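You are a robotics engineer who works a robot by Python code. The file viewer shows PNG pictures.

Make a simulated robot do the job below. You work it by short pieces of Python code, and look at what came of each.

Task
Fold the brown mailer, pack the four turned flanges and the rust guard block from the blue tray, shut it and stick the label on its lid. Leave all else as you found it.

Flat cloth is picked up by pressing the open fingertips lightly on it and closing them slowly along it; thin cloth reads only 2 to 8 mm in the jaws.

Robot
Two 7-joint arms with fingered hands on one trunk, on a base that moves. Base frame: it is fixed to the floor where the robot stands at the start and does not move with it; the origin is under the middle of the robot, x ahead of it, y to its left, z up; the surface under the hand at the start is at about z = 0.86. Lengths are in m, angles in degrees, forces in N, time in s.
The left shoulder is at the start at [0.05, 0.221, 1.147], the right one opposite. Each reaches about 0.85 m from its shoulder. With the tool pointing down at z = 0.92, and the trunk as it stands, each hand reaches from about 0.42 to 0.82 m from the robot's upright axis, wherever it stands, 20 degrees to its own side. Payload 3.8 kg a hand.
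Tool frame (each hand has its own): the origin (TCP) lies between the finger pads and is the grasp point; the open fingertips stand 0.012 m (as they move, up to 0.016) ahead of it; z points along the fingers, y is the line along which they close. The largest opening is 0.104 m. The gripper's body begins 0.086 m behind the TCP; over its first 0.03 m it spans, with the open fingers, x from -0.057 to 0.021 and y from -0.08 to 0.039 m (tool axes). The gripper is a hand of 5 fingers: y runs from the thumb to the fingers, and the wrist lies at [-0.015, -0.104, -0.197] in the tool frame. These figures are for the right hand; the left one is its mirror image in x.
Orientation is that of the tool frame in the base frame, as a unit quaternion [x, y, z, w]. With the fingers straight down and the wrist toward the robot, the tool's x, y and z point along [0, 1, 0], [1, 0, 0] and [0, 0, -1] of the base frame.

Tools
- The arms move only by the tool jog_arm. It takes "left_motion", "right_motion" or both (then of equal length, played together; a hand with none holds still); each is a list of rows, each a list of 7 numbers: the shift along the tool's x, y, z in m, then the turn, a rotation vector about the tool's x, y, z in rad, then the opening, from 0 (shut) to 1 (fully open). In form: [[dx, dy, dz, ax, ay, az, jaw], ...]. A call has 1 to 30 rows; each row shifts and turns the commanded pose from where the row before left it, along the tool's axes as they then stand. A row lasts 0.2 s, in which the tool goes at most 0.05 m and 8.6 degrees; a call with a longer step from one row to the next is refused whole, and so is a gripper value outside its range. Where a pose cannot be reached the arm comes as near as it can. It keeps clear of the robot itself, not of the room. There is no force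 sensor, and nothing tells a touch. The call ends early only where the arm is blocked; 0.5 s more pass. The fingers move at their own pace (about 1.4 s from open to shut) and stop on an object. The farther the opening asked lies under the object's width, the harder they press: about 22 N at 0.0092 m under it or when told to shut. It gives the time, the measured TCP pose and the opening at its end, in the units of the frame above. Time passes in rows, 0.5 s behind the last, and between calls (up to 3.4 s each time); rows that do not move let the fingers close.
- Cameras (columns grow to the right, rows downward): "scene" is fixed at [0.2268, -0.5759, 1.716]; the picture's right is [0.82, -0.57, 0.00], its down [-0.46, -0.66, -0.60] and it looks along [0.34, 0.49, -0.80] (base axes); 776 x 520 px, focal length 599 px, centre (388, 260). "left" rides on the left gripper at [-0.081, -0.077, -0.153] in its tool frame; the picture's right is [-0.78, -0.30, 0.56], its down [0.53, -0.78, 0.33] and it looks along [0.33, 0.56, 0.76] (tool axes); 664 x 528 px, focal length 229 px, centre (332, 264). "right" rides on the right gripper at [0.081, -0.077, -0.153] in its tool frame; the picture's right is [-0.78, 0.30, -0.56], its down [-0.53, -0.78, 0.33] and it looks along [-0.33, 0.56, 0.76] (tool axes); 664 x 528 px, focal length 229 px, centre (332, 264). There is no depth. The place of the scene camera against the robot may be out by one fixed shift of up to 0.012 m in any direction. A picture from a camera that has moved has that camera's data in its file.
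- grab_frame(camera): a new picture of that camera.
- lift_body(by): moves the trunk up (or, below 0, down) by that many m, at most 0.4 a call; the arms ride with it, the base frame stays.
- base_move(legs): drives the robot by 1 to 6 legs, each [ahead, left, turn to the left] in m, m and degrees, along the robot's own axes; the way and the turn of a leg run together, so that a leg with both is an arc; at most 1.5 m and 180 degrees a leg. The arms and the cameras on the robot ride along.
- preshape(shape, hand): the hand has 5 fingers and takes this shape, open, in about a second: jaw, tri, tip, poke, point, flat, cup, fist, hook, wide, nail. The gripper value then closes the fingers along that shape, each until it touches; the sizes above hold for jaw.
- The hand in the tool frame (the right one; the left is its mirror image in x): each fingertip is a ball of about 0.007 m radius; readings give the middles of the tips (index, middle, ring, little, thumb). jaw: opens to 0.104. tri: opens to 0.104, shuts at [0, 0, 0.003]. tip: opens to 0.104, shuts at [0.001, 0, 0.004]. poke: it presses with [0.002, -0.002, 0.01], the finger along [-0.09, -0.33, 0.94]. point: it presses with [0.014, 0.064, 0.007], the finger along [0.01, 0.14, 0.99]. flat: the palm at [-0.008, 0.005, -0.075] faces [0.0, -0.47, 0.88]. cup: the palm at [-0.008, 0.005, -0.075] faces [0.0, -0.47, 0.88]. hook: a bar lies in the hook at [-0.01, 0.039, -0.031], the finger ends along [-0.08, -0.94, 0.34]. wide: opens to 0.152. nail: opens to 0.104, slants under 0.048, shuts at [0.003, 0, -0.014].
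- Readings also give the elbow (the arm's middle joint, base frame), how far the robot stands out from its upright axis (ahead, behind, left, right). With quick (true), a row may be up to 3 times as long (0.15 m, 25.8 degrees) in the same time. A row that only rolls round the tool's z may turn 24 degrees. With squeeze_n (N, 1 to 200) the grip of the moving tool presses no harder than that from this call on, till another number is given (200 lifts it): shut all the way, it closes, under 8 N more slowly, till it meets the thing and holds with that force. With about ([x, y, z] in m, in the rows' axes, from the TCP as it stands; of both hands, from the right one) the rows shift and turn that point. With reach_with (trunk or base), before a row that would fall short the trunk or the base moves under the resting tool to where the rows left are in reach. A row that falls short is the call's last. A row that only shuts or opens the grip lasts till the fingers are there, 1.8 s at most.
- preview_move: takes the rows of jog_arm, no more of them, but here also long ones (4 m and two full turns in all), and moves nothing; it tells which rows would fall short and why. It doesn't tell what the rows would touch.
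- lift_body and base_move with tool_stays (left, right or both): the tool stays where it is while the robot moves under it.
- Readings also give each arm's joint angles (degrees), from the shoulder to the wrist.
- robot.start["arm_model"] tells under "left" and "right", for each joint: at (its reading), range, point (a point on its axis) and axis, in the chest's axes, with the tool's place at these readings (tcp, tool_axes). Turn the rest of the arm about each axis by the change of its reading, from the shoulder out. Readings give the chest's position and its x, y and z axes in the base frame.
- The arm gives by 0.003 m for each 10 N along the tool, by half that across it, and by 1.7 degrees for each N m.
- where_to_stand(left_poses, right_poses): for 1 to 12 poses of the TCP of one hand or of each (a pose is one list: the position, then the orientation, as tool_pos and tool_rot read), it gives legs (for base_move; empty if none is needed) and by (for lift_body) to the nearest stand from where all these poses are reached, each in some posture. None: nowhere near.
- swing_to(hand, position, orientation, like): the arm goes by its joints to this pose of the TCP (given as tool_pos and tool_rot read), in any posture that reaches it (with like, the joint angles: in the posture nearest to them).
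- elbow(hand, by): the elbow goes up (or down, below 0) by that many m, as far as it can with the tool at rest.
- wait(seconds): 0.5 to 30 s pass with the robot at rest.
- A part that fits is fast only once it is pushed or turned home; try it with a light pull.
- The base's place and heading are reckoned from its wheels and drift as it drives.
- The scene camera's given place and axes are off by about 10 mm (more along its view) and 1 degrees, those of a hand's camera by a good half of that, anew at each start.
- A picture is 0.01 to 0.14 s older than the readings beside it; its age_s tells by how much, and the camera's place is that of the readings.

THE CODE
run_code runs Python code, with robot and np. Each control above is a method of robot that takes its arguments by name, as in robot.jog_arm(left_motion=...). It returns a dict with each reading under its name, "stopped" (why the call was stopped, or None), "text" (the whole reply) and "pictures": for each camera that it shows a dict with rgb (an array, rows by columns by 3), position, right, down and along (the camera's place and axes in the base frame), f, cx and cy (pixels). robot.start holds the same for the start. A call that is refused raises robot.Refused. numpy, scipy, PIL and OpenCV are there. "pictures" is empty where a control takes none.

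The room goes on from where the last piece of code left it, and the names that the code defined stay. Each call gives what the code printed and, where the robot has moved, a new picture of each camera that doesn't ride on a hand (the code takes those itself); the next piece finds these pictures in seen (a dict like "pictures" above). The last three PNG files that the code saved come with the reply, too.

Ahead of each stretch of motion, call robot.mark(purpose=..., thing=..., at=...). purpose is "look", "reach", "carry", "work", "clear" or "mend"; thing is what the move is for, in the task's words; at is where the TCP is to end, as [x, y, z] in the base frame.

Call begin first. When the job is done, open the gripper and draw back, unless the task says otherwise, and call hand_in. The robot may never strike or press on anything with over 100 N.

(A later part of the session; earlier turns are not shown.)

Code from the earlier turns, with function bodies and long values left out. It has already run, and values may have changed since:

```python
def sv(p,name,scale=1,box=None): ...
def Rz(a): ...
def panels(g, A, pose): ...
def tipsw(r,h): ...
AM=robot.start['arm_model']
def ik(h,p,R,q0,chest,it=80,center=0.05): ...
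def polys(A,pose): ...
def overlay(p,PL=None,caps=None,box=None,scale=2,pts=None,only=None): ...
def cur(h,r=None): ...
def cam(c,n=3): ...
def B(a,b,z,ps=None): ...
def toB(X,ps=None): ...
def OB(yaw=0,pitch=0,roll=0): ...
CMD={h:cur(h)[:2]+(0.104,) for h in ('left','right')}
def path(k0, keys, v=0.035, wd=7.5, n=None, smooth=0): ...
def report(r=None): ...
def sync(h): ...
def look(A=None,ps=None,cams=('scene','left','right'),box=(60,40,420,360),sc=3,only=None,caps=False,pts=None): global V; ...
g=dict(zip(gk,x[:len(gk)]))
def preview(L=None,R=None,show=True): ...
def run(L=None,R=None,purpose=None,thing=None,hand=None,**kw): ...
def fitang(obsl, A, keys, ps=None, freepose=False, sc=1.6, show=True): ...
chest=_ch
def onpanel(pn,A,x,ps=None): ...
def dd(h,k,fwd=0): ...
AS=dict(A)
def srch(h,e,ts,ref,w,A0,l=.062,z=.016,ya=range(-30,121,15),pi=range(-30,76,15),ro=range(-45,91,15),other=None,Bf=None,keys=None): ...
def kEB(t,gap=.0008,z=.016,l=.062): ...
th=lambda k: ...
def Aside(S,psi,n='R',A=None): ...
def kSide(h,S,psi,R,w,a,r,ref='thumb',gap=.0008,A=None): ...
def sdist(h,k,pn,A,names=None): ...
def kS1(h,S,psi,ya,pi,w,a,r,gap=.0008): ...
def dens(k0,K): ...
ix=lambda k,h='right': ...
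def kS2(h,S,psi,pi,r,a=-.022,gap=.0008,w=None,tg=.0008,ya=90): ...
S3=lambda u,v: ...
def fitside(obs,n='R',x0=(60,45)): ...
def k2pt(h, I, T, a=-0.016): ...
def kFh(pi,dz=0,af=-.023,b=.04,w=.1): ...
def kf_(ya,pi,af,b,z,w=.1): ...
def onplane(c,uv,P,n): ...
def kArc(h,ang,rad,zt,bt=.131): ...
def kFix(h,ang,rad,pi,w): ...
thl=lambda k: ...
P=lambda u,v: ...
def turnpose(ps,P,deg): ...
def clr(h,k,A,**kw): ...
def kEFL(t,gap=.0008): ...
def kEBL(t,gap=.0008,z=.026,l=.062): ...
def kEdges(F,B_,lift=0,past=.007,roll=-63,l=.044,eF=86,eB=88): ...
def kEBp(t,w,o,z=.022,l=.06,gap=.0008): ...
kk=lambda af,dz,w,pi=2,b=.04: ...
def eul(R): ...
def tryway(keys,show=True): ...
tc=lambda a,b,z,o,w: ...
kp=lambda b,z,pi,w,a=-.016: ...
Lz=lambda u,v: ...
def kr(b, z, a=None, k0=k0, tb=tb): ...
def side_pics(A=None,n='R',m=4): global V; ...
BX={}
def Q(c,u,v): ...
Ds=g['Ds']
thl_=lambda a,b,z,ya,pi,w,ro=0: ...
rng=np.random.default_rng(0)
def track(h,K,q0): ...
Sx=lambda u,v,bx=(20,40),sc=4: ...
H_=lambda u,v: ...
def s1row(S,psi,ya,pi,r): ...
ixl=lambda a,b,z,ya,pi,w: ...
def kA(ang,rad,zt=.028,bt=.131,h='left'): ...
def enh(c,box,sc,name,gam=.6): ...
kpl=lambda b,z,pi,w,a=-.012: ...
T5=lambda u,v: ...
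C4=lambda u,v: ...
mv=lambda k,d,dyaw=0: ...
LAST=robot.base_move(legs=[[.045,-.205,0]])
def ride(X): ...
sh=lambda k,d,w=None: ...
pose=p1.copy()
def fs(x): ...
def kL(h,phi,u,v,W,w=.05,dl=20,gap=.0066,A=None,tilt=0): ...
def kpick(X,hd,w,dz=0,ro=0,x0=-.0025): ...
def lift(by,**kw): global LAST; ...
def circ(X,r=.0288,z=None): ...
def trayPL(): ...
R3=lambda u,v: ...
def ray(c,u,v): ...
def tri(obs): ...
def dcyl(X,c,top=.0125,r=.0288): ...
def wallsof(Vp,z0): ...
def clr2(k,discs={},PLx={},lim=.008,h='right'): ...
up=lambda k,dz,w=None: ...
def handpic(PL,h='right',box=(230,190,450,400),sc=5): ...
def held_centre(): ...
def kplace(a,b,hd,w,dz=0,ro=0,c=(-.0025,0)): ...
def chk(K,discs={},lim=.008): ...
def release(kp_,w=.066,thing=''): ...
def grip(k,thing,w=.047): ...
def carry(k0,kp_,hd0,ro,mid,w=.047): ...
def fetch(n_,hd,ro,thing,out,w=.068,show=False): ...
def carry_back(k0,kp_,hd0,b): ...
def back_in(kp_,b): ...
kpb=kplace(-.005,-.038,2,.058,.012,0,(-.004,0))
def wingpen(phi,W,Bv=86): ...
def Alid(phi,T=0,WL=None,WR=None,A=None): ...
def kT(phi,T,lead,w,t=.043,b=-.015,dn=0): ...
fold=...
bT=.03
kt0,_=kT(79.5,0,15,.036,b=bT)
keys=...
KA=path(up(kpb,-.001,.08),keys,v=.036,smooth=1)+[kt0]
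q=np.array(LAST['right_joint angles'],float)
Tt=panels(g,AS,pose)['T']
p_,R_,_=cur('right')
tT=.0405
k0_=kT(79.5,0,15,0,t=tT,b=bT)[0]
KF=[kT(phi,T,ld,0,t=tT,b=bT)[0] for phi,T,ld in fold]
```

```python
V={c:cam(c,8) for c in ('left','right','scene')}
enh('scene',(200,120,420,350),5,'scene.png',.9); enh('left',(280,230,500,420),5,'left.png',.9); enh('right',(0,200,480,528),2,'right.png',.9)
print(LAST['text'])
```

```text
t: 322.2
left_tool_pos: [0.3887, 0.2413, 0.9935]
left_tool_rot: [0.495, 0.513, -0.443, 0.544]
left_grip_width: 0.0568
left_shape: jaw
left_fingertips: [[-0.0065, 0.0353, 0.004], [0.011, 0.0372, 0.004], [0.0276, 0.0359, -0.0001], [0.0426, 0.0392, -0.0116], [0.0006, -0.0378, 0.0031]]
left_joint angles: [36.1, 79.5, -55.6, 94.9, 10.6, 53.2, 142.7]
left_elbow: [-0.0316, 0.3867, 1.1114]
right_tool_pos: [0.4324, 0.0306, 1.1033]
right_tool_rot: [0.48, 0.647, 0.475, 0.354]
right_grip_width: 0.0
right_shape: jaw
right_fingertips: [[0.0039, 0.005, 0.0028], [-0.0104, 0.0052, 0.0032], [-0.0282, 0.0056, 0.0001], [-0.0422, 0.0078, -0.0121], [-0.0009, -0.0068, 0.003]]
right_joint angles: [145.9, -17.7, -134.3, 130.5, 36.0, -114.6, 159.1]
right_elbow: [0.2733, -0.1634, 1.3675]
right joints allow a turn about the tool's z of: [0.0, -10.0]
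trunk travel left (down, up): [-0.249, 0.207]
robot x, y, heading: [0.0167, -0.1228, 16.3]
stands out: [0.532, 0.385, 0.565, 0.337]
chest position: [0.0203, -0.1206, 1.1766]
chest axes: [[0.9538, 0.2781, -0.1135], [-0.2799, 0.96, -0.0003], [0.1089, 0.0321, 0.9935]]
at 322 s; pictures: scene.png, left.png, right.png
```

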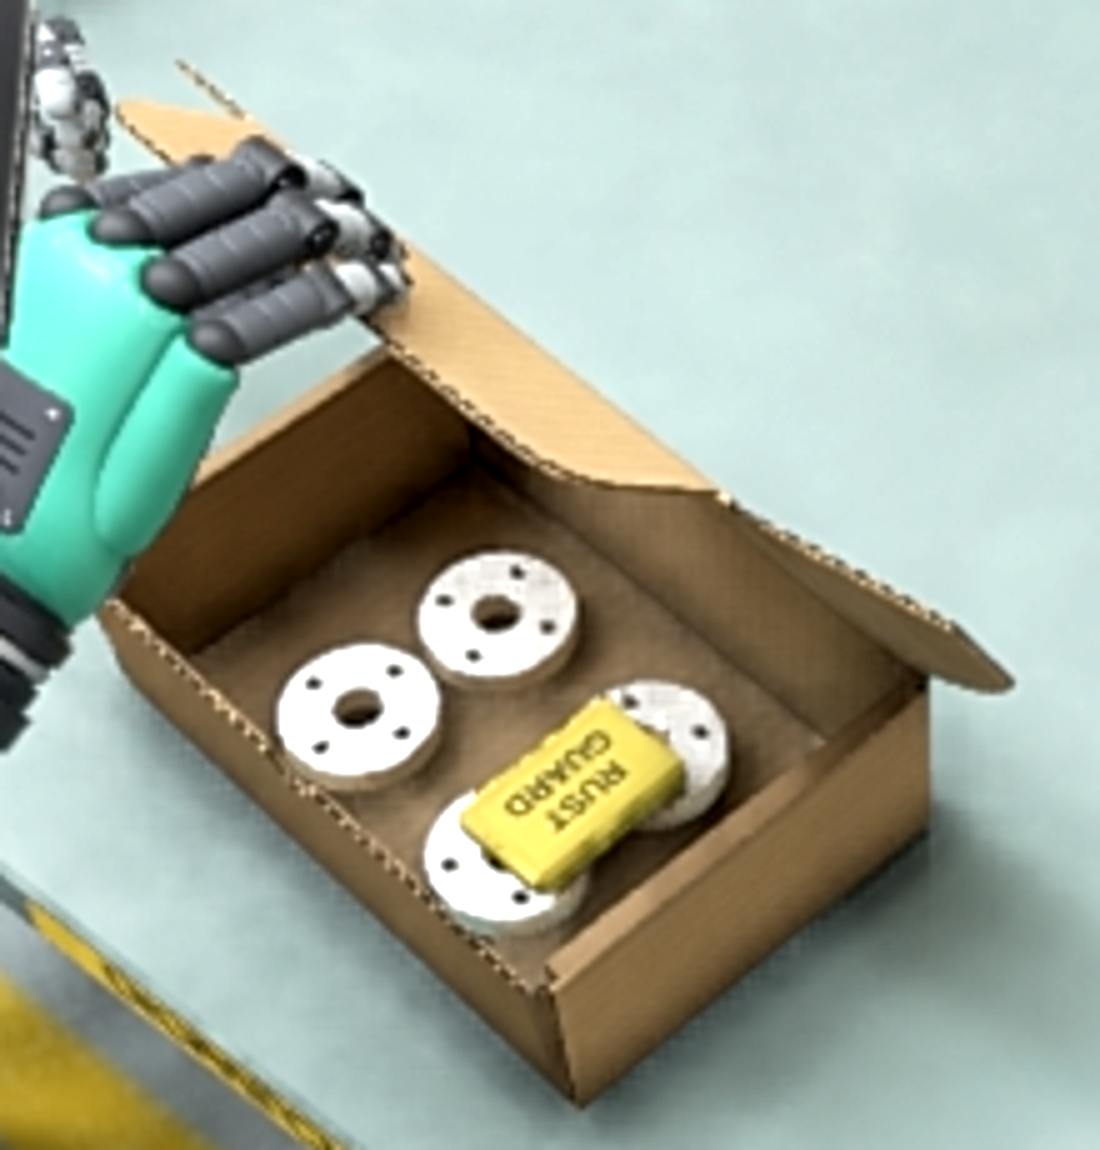

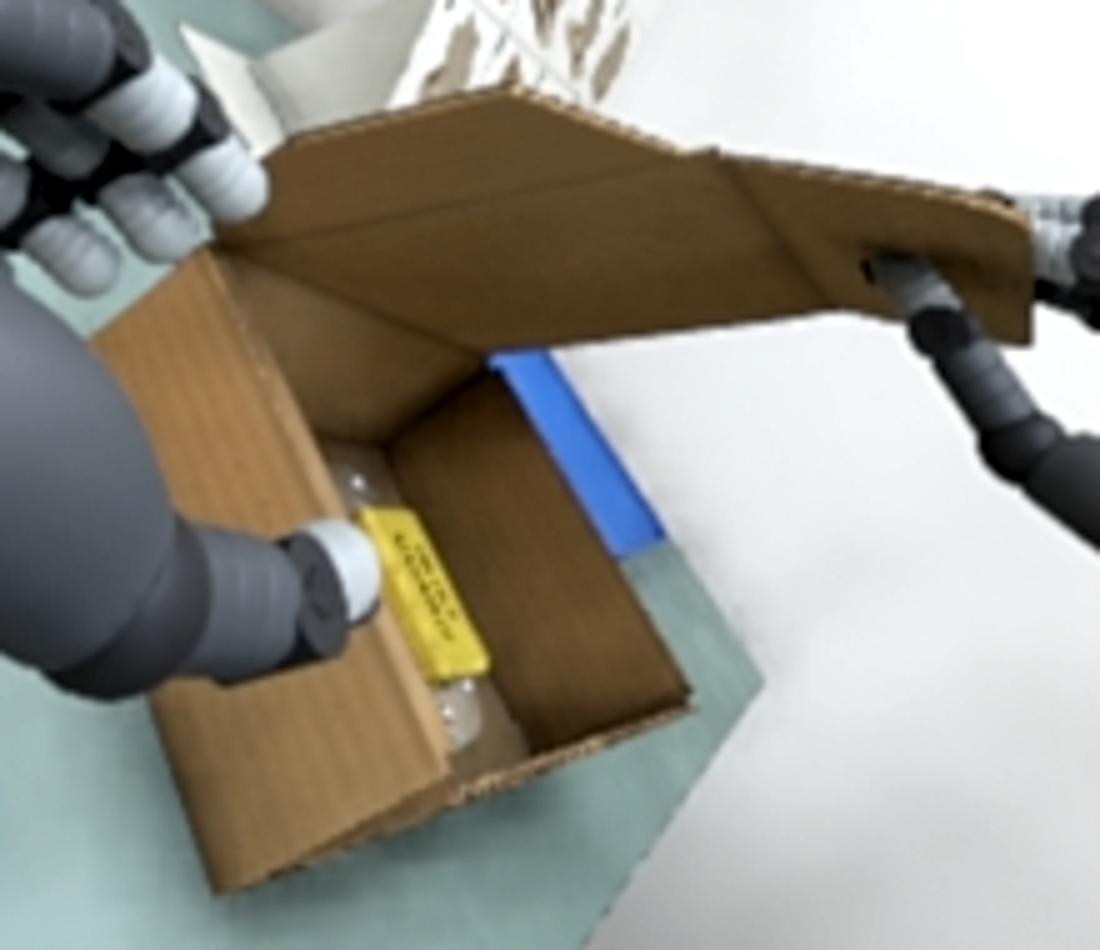

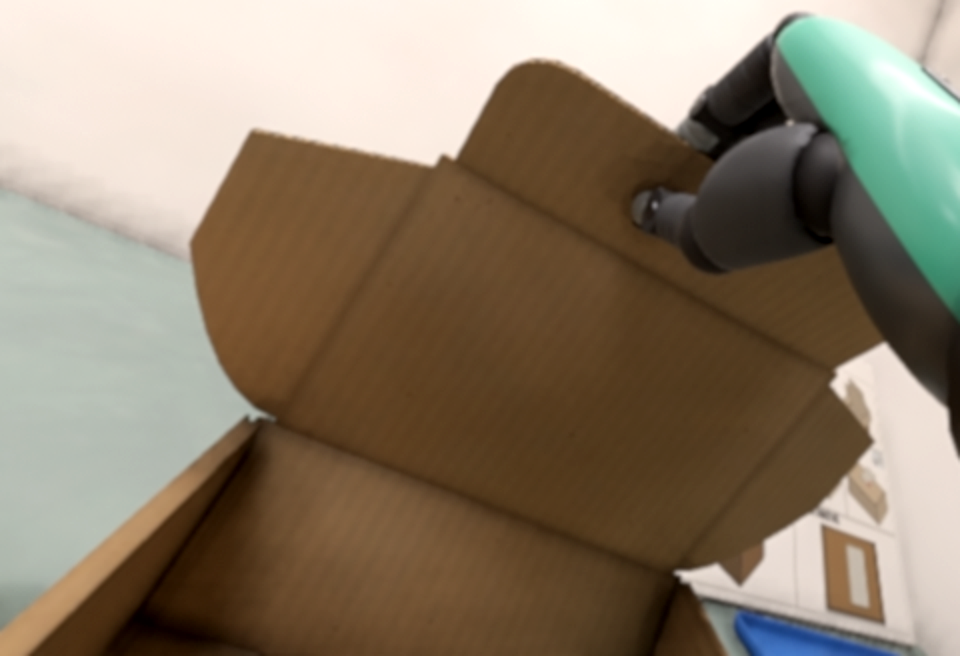

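```python
s_,l_,r_=V['scene'],V['left'],V['right']
ob=[(s_,('SR',-Ds,0),Q('scene',581,1108)),(s_,('SR',Ds,0),Q('scene',928,822)),(s_,'sFR',Q('scene',556,978)),(s_,'sBR',Q('scene',926,682)),(s_,'fTopL',Q('scene',104,604)),(s_,'lFR',Q('scene',724,495)),(s_,'wAL',Q('scene',178,62)),(s_,'wAR',Q('scene',957,627)),
(l_,('SL',-Ds,0),Q('left',216,895)),(l_,'sBL',Q('left',200,248)),(l_,'sFL',Q('left',440,778)),(l_,'fTopR',Q('left',690,706)),(l_,'bTopR',Q('left',488,356)),(l_,'wAL',Q('left',512,86)),(l_,'lFL',Q('left',716,150)),(l_,'lFR',Q('left',840,312)),
(r_,'lFL',Q('right',443,156)),(r_,'lFR',Q('right',836,374)),(r_,'wAL',Q('right',252,130)),(r_,'wBL',Q('right',191,245)),(r_,'wAR',Q('right',873,440)),(r_,'sBL',Q('right',249,417)),(r_,'bTopR',Q('right',676,572)),(r_,'lHL',Q('right',277,420))]
pp=pose.copy(); pp[:3]+=Rz(pose[3])@[.015,0,0]; pp[3]-=7
A1,p1=fitang(ob,Alid(68,35),['B','LID','WL','WR'],ps=pp,freepose=True); print(p1,(p1[:3]-pose[:3])@Rz(pose[3]),p1[3]-pose[3],'phi',180-A1['B']-A1['LID'])
p_,R_,_=cur('right'); Tl=panels(g,A1,p1)['LID']; e=(p_+R_@[0,-.001,.003]-Tl[:3,3])@Tl[:3,:3]; print('pinch in lid frame',(e*1000).round(1),'T',np.degrees(np.arctan2(e[2],e[0]-g['Ll'])),'t',np.hypot(e[2],e[0]-g['Ll']))
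A1['T']=np.degrees(np.arctan2(e[2],e[0]-g['Ll'])); PL=polys(A1,p1)
for c in V: sv(overlay(V[c],PL,None,BX[c][0],BX[c][1]),c+'.png')
```

```text
{'B': 87.9, 'LID': 28.3, 'WL': -2.6, 'WR': -11.4} [ 2.8 -0.4  0.3] res [ 0.1 -0.1  0.9 -0.6 -0.5  0.8  0.4  0.4 -4.1 -9.2  3.   1.7  1.5 -0.9  1.  -0.   0.8 -0.1  2.8 -0.9  3.1 -2.4  0.8 -1.3  1.2  0.  -0.1 -2.5  0.  -0.9 -0.1
 -0.5 -2.5  1.4 -1.   2.  -0.8  1.1 -1.  -0.6 -0.6  0.9  0.1  1.2  1.7  4.6 -3.2  4.1]
[ 0.4538  0.0036  0.8625 10.158 ] [ 0.0176 -0.0012  0.    ] -6.653232469040459 phi 63.77453841626747
pinch in lid frame [190.8  30.6  14.3] T 20.983914981404094 t 0.03984471758509998
at 322 s; pictures: left.png, right.png, scene.png
```

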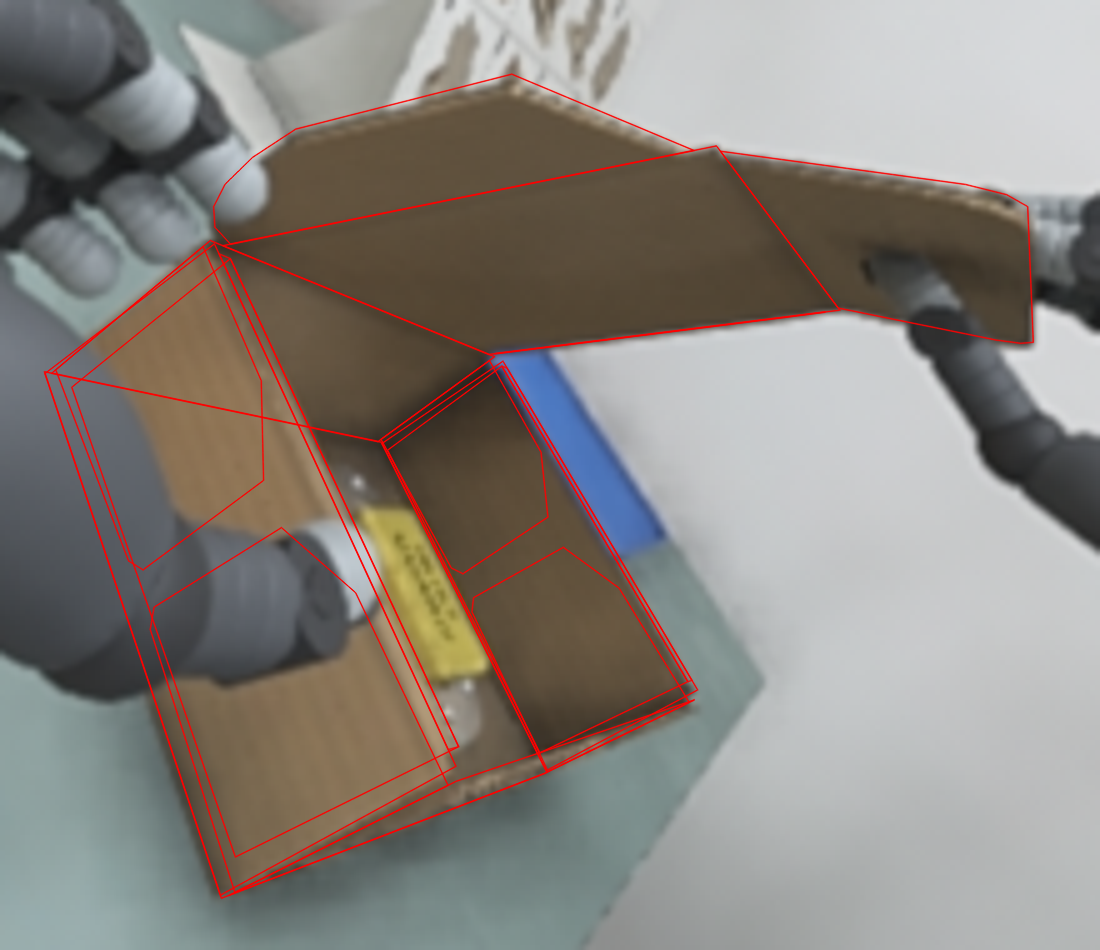

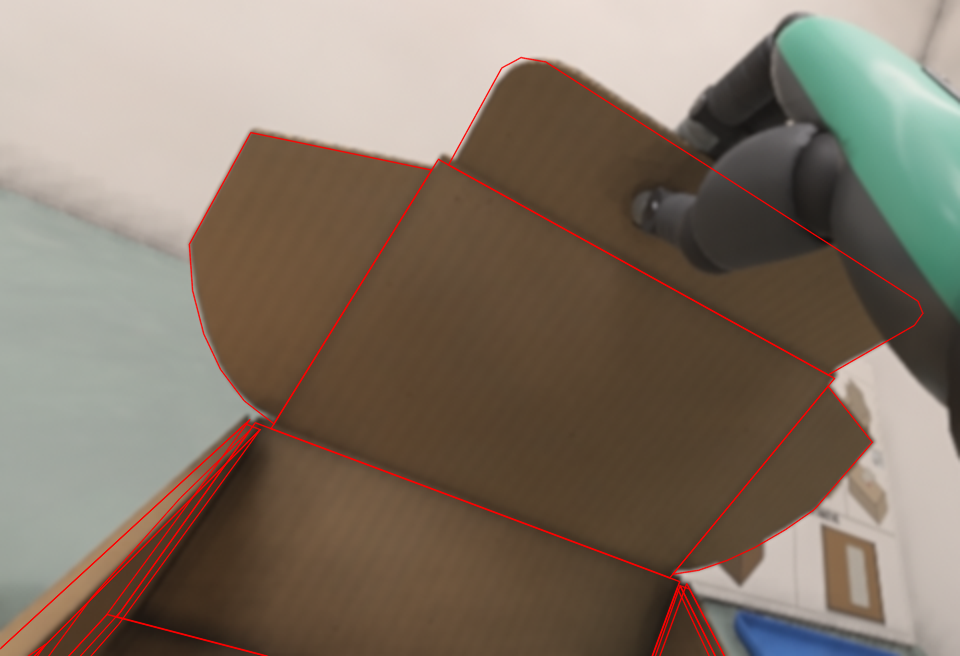

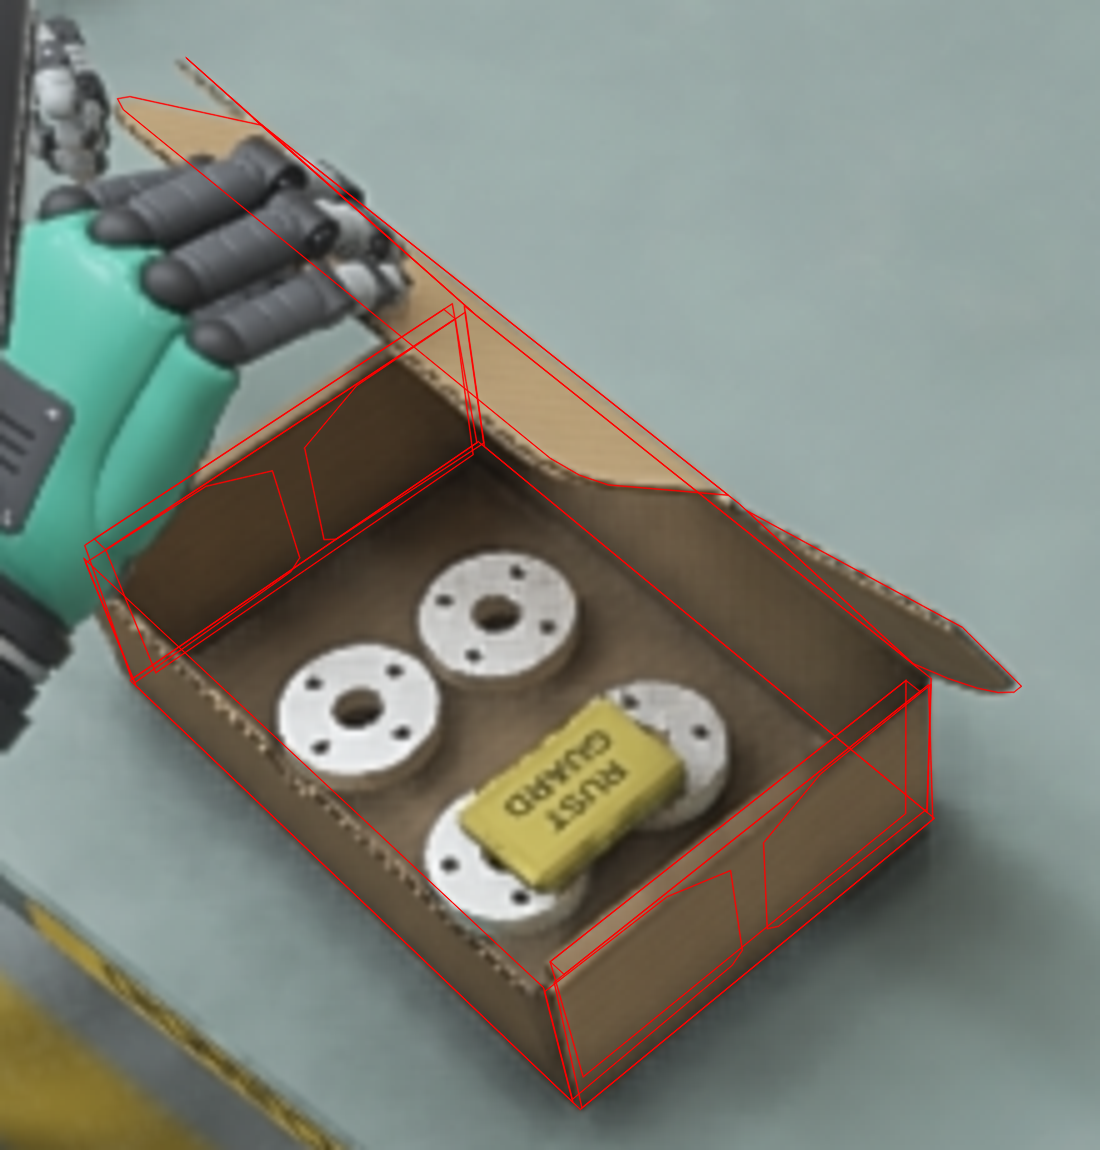

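```python
pose=p1.copy(); AS.update(B=87,WL=-2,WR=-11); sync('right'); sync('left')
tT=.040; bT=.0306
def kT(phi,T,lead,w,t=.040,b=.0306,dn=0,hd=3):
    A=Alid(phi,T); X=onpanel('T',A,(t,b,dn)); R=OB(hd,90-phi+T+lead); return (X-R@np.array([0,-.001,.003]),R,w),A
print(np.round(eul(CMD['right'][1]),1),(toB(CMD['right'][0])*1000).round(1),(toB(kT(64,21,26,0,hd=6.7)[0][0])*1000).round(1))
K1=[kT(phi,T,ld,0,hd=hd)[0] for phi,T,ld,hd in [(67,19,25,6),(72,18,24,5.5),(78,18,24,5),(84,19,24,4.5),(89,20,24,4)]]
fold2=[(90,28,22),(90,37,19),(90,47,15),(90,57,10),(90,67,5),(90,76,1),(90,84,-3),(90,91,-7),(90,95,-10)]
K2=[kT(phi,T,ld,0,hd=4)[0] for phi,T,ld in fold2]
for k in K1+K2: print((toB(k[0])*1000).round(),np.round(eul(k[1])),dd('right',k))
preview(R=dens(CMD['right'],K1)); preview(R=dens(CMD['right'],K1+K2))
for k in (K1[-1],K2[2],K2[-1]):
    sol=[]
    for i in range(40):
        qq,ep,er,Ps=ik('right',k[0],k[1],rng.uniform(*AM['right']['rng'].T),chest(),it=100,center=0.0)
        if ep<.002 and er<1 and qq[5]<0: sol.append(np.r_[Ps[3][2]*1000,qq].round())
    sol=np.array(sorted(sol,key=lambda r:r[0])).astype(int); print(sol[::max(1,len(sol)//6)])
```

```text
[ 7. 73. -0.] [-16.3  30.3 240.8] [-14.6  30.3 241.2]
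[ -5.  30. 247.] [ 6. 67. -0.] 0.312
[ 11.  30. 255.] [ 6. 60. -0.] 0.315
[ 31.  30. 261.] [ 5. 54. -0.] 0.326
[ 50.  30. 266.] [ 4. 49.  0.] 0.341
[ 66.  31. 268.] [ 4. 45. -0.] 0.357
[ 64.  30. 266.] [ 4. 50. -0.] 0.351
[ 59.  30. 262.] [ 4. 56.  0.] 0.346
[ 53.  30. 257.] [ 4. 62. -0.] 0.344
[ 49.  30. 252.] [ 4. 67. -0.] 0.347
[ 45.  30. 245.] [ 4. 72. -0.] 0.353
[ 43.  30. 239.] [ 4. 77. -0.] 0.362
[ 42.  30. 233.] [ 4. 81.  0.] 0.372
[ 42.  30. 228.] [ 4. 84.  0.] 0.381
[ 42.  30. 225.] [ 4. 85.  0.] 0.385
preview(5 rows): every row is in reach
preview(14 rows): every row is in reach
[[ 929   30  -15  -39  121  -43  -78   23]
 [ 930   24  -23  -37  121  -47  -72   17]
 [ 930   24  -23  -37  121  -47  -72   17]
 [ 930   24  -23  -37  121  -47  -72   17]
 [1130   87   23  -78  121    3 -101   79]
 [1310  128   20 -111  121   30  -91  113]
 [1328  132   18 -115  121   33  -88  116]]
[[ 910    4  -23  -39  124  -64  -41   26]
 [ 910    4  -23  -39  124  -64  -41   26]
 [ 910    4  -23  -39  124  -64  -41   26]
 [ 924   35    7  -53  124  -52  -74   50]
 [ 939   40   11  -57  124  -49  -78   54]
 [ 964   48   15  -62  124  -45  -84   59]
 [ 989   54   18  -67  124  -41  -88   64]
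 [1314  129   11 -123  124   15 -104  127]
 [1344  136    5 -128  124   22 -101  134]]
[[ 884    2   -7  -39  115 -119  -33   91]
 [ 920   33   17  -64  115  -85  -67   82]
 [ 939   39   20  -70  115  -81  -73   83]
 [ 957   45   22  -75  115  -77  -79   84]
 [1032   67   24  -94  115  -63  -96   90]
 [1125   89   18 -114  115  -46 -112  101]
 [1143   93   16 -118  115  -41 -114  104]]
at 322 s; pictures: scene
```

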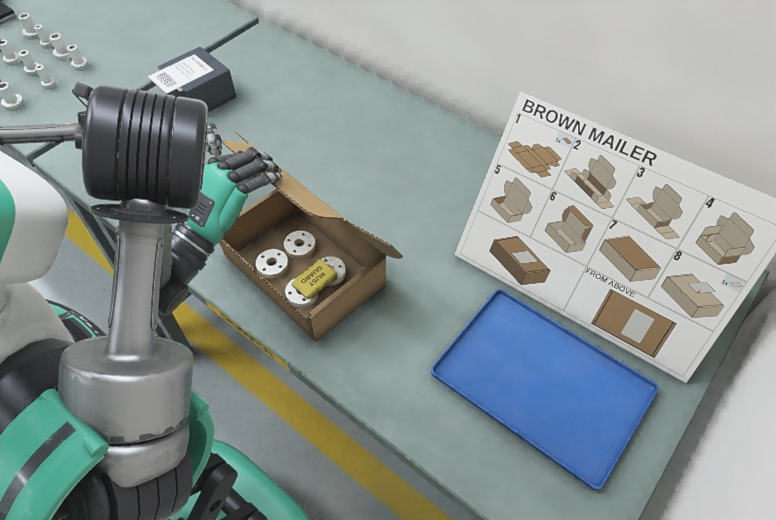

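```python
import inspect
print(AS, pose, g)
print(report())
```

```text
{'F': 88.5, 'B': 87, 'EFL': 90, 'EFR': 90, 'EBL': 90, 'EBR': 90, 'SL': 91, 'SR': 91, 'RL': 90, 'RR': 90, 'IL': 90, 'IR': 90, 'LID': 14.5, 'WL': -2, 'WR': -11, 'T': 0} [ 0.4538  0.0036  0.8625 10.158 ] {'D2': np.float64(0.08067587646783893), 'W2': np.float64(0.1232484466999687), 'Hf': np.float64(0.07331776344653772), 'Hb': np.float64(0.07415957856771242), 'We': np.float64(0.11966423635447068), 'Le': np.float64(0.07521754348800952), 'e0': np.float64(0.002), 'e1': np.float64(0.005710559199552967), 'ec': np.float64(0.05496252892345867), 'el': np.float64(0.04981637800687448), 'et': np.float64(0.06833055459833284), 'etr': np.float64(0.07092627498095307), 'Hs': 0.076, 'Ds': np.float64(0.07994263404528222), 'Wr': 0.0065, 'Hi': 0.0722, 'Di': np.float64(0.07328417172038997), 'Ll': np.float64(0.15358124984427324), 'Wl': np.float64(0.11257486794530785), 'Lw': np.float64(0.06544431592610007), 'w1': np.float64(0.12392599655271075), 'w2': np.float64(0.06707694794692724), 'w0': np.float64(0.147), 'Lt': 0.066, 'Wt': np.float64(0.10127737207974408), 'sb': np.float64(0.1168967639106488), 's0': np.float64(0.026150375079182043), 's1': np.float64(0.05768974870417761)}
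left tcp [-22.2 245.4 131. ] err [0. 0. 0.] rot [0. 0. 0.] w 0.0568 q [ 36  80 -56  95  11  53 143]
right tcp [-16.3  30.3 240.8] err [0. 0. 0.] rot [0. 0. 0.] w 0.0 q [ 146  -18 -134  130   36 -115  159]
t 322.2 stopped None chest z 1.1766
None
at 322 s; pictures: none, as the robot has not moved
```

```python
A0=Alid(64,21,-2,-11)
look(A0,pose,box=(200,60,620,400),sc=2)
print([ (np.round(toB(k[0])*1000), np.round(eul(k[1])), k[2]) for k in K1])
print([ (np.round(toB(k[0])*1000), np.round(eul(k[1])), k[2]) for k in K2])
```

```text
[(array([ -5.,  30., 247.]), array([ 6., 67., -0.]), 0), (array([ 11.,  30., 255.]), array([ 6., 60., -0.]), 0), (array([ 31.,  30., 261.]), array([ 5., 54., -0.]), 0), (array([ 50.,  30., 266.]), array([ 4., 49.,  0.]), 0), (array([ 66.,  31., 268.]), array([ 4., 45., -0.]), 0)]
[(array([ 64.,  30., 266.]), array([ 4., 50., -0.]), 0), (array([ 59.,  30., 262.]), array([ 4., 56.,  0.]), 0), (array([ 53.,  30., 257.]), array([ 4., 62., -0.]), 0), (array([ 49.,  30., 252.]), array([ 4., 67., -0.]), 0), (array([ 45.,  30., 245.]), array([ 4., 72., -0.]), 0), (array([ 43.,  30., 239.]), array([ 4., 77., -0.]), 0), (array([ 42.,  30., 233.]), array([ 4., 81.,  0.]), 0), (array([ 42.,  30., 228.]), array([ 4., 84.,  0.]), 0), (array([ 42.,  30., 225.]), array([ 4., 85.,  0.]), 0)]
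at 322 s; pictures: scene.png, left.png, right.png
```

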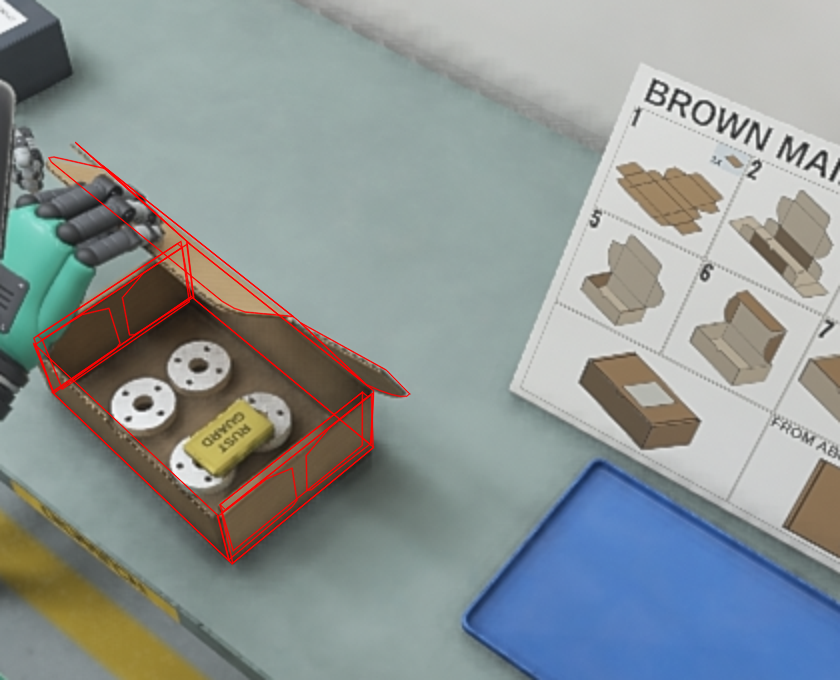

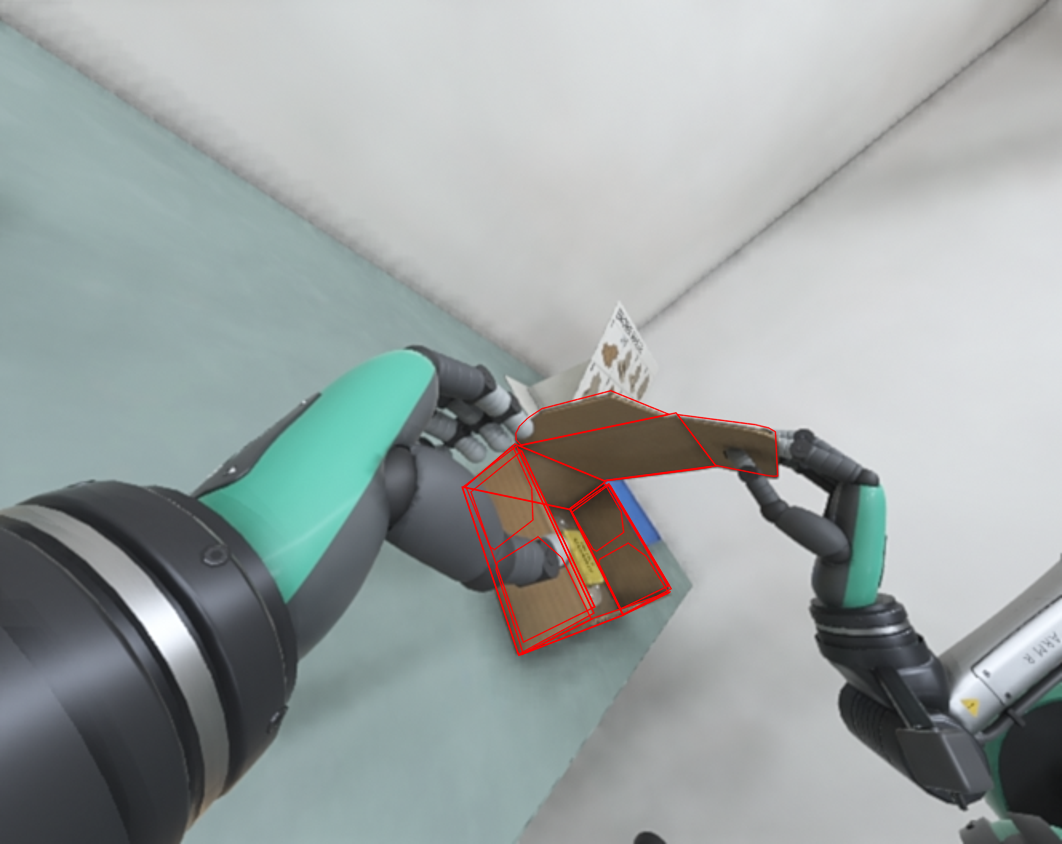

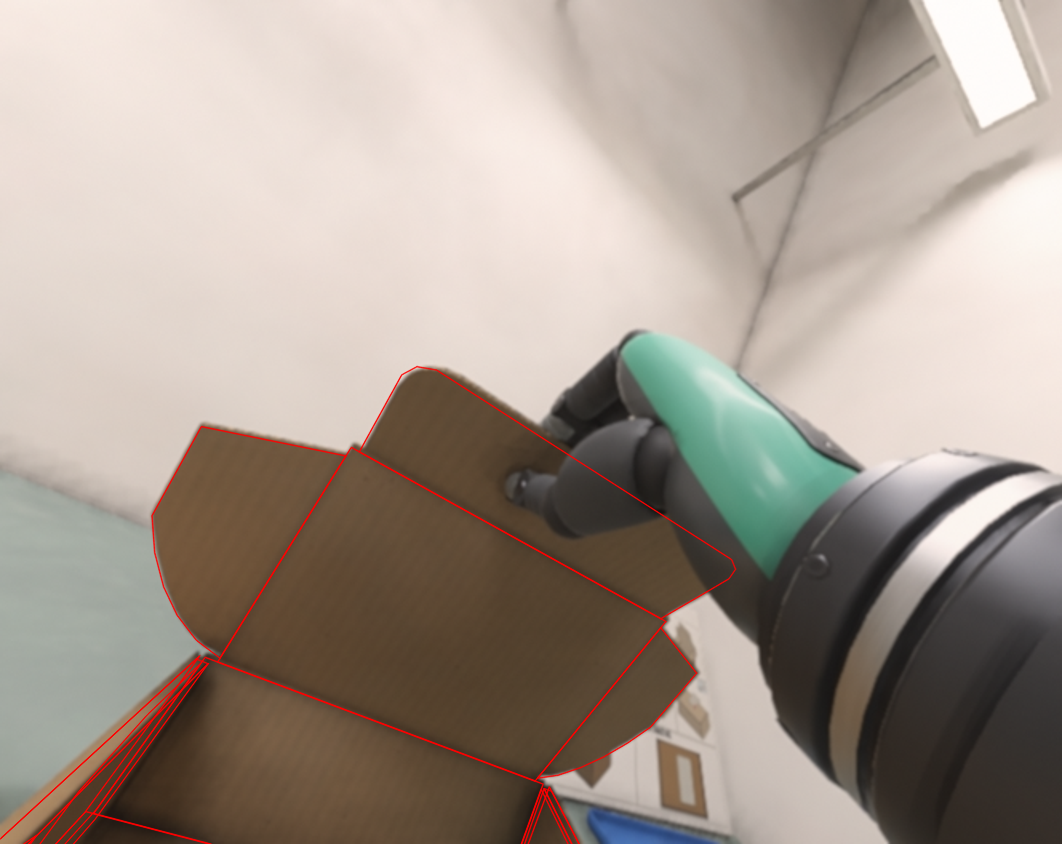

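```python
r=run(R=dens(CMD['right'],K1),purpose='work',thing='lid and tuck flap of the brown mailer',hand='right')
report()
A0=Alid(89,20,-2,-11)
look(A0,pose,box=(200,20,620,400),sc=2)
```

```text
left tcp [-22.1 245.5 131.1] err [0.1 0.1 0.1] rot [0.  0.1 0.1] w 0.0568 q [ 36  80 -56  95  11  53 143]
right tcp [ 63.6  29.6 266.4] err [-2.5 -0.9 -1.4] rot [-0.1  0.1  0.1] w 0.0 q [ 140   14 -121  122   38  -84  122]
t 323.7 stopped None chest z 1.1764
left tcp [-22.1 245.5 131.1] err [0.1 0.1 0.1] rot [0.  0.1 0.1] w 0.0568 q [ 36  80 -56  95  11  53 143]
right tcp [ 63.6  29.6 266.4] err [-2.5 -0.9 -1.4] rot [-0.1  0.1  0.1] w 0.0 q [ 140   14 -121  122   38  -84  122]
t 323.7 stopped None chest z 1.1764
at 324 s; pictures: scene, scene.png, left.png, right.png
```

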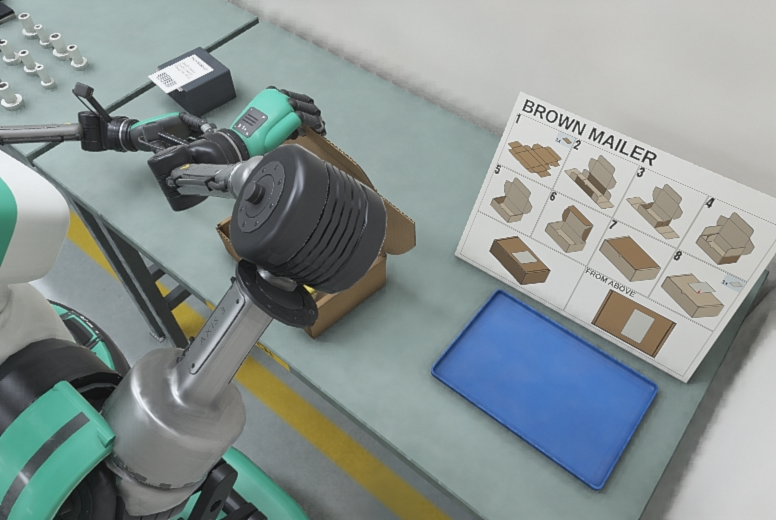

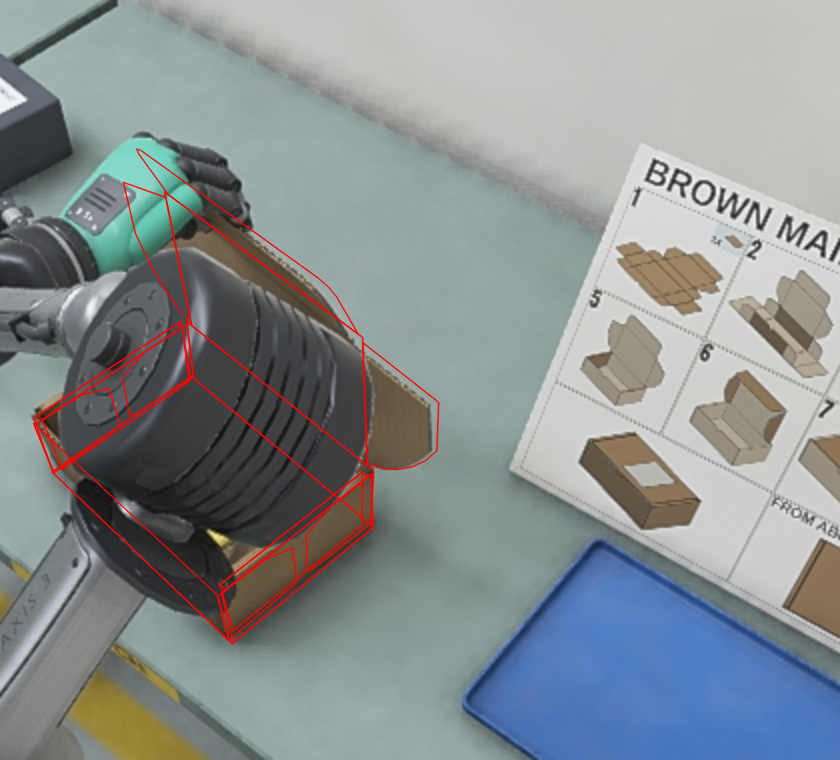

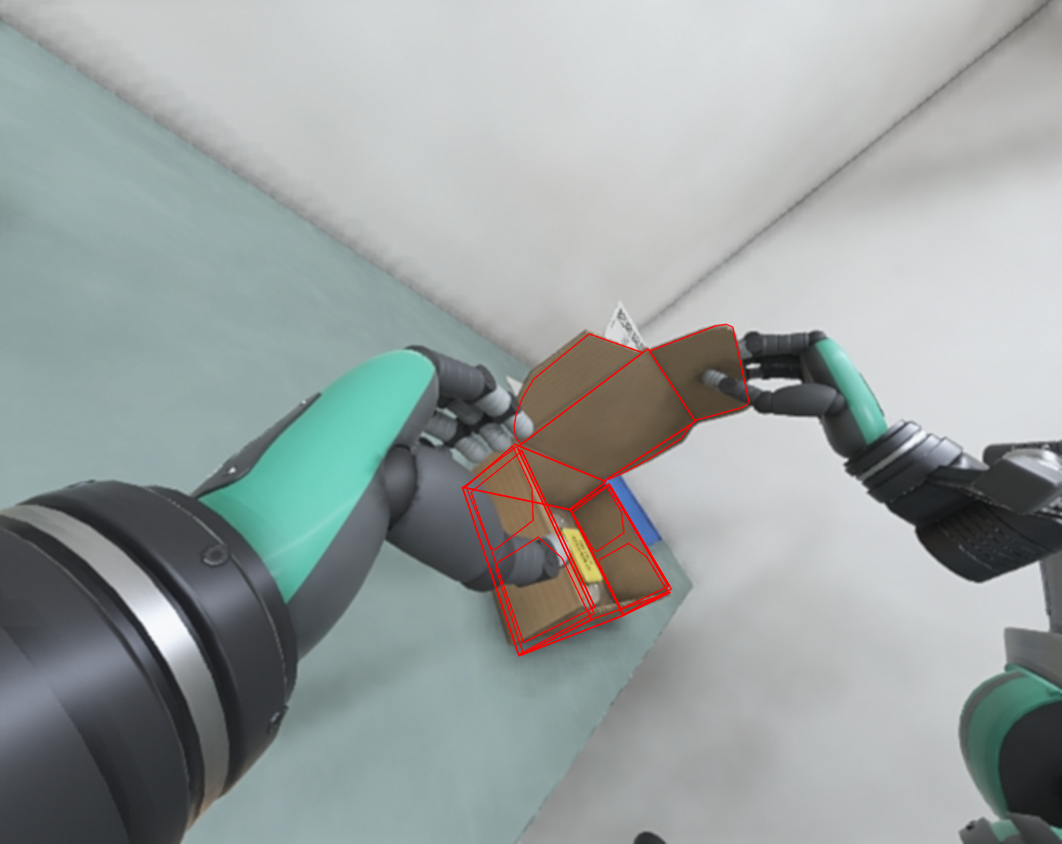

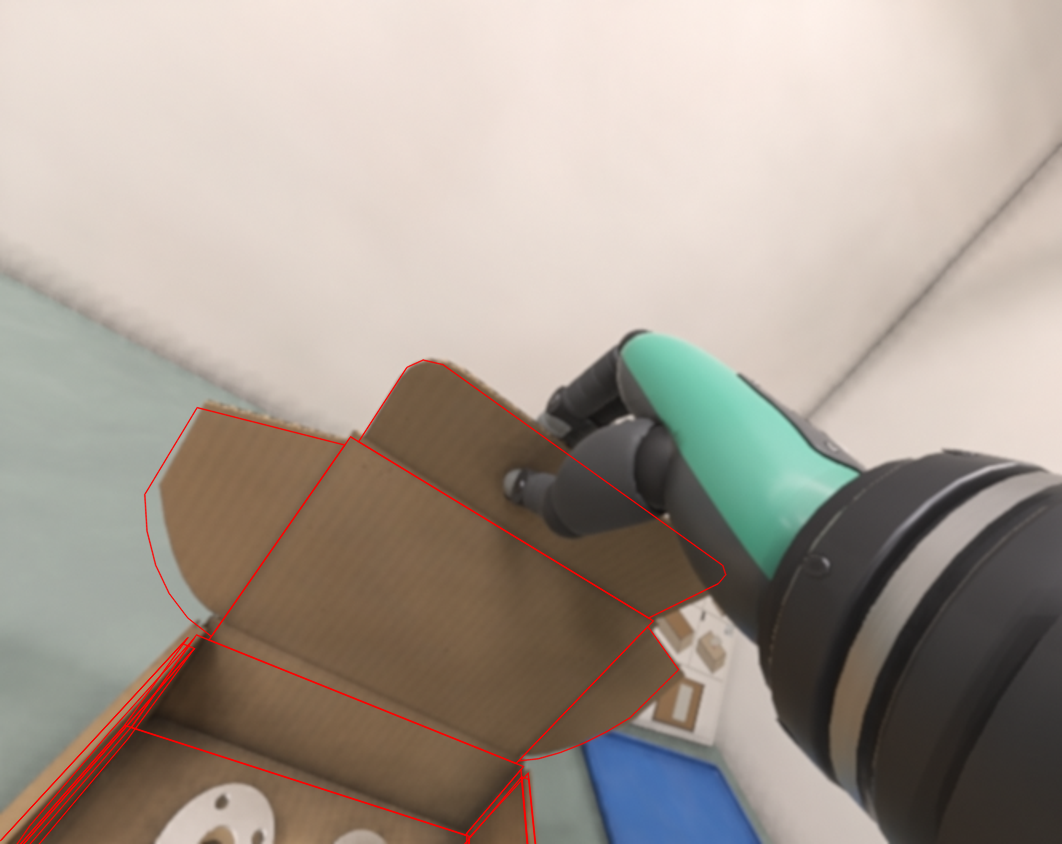

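```python
PL=polys(A0,pose)
sv(overlay(V['left'],PL,None,(270,190,480,430),4.5),'l.png')
sv(overlay(V['right'],PL,None,(0,330,420,528),2.8),'r.png')
sv(overlay(V['scene'],PL,None,(200,190,420,350),5),'s.png')
```

```text
at 324 s; pictures: l.png, r.png, s.png
```

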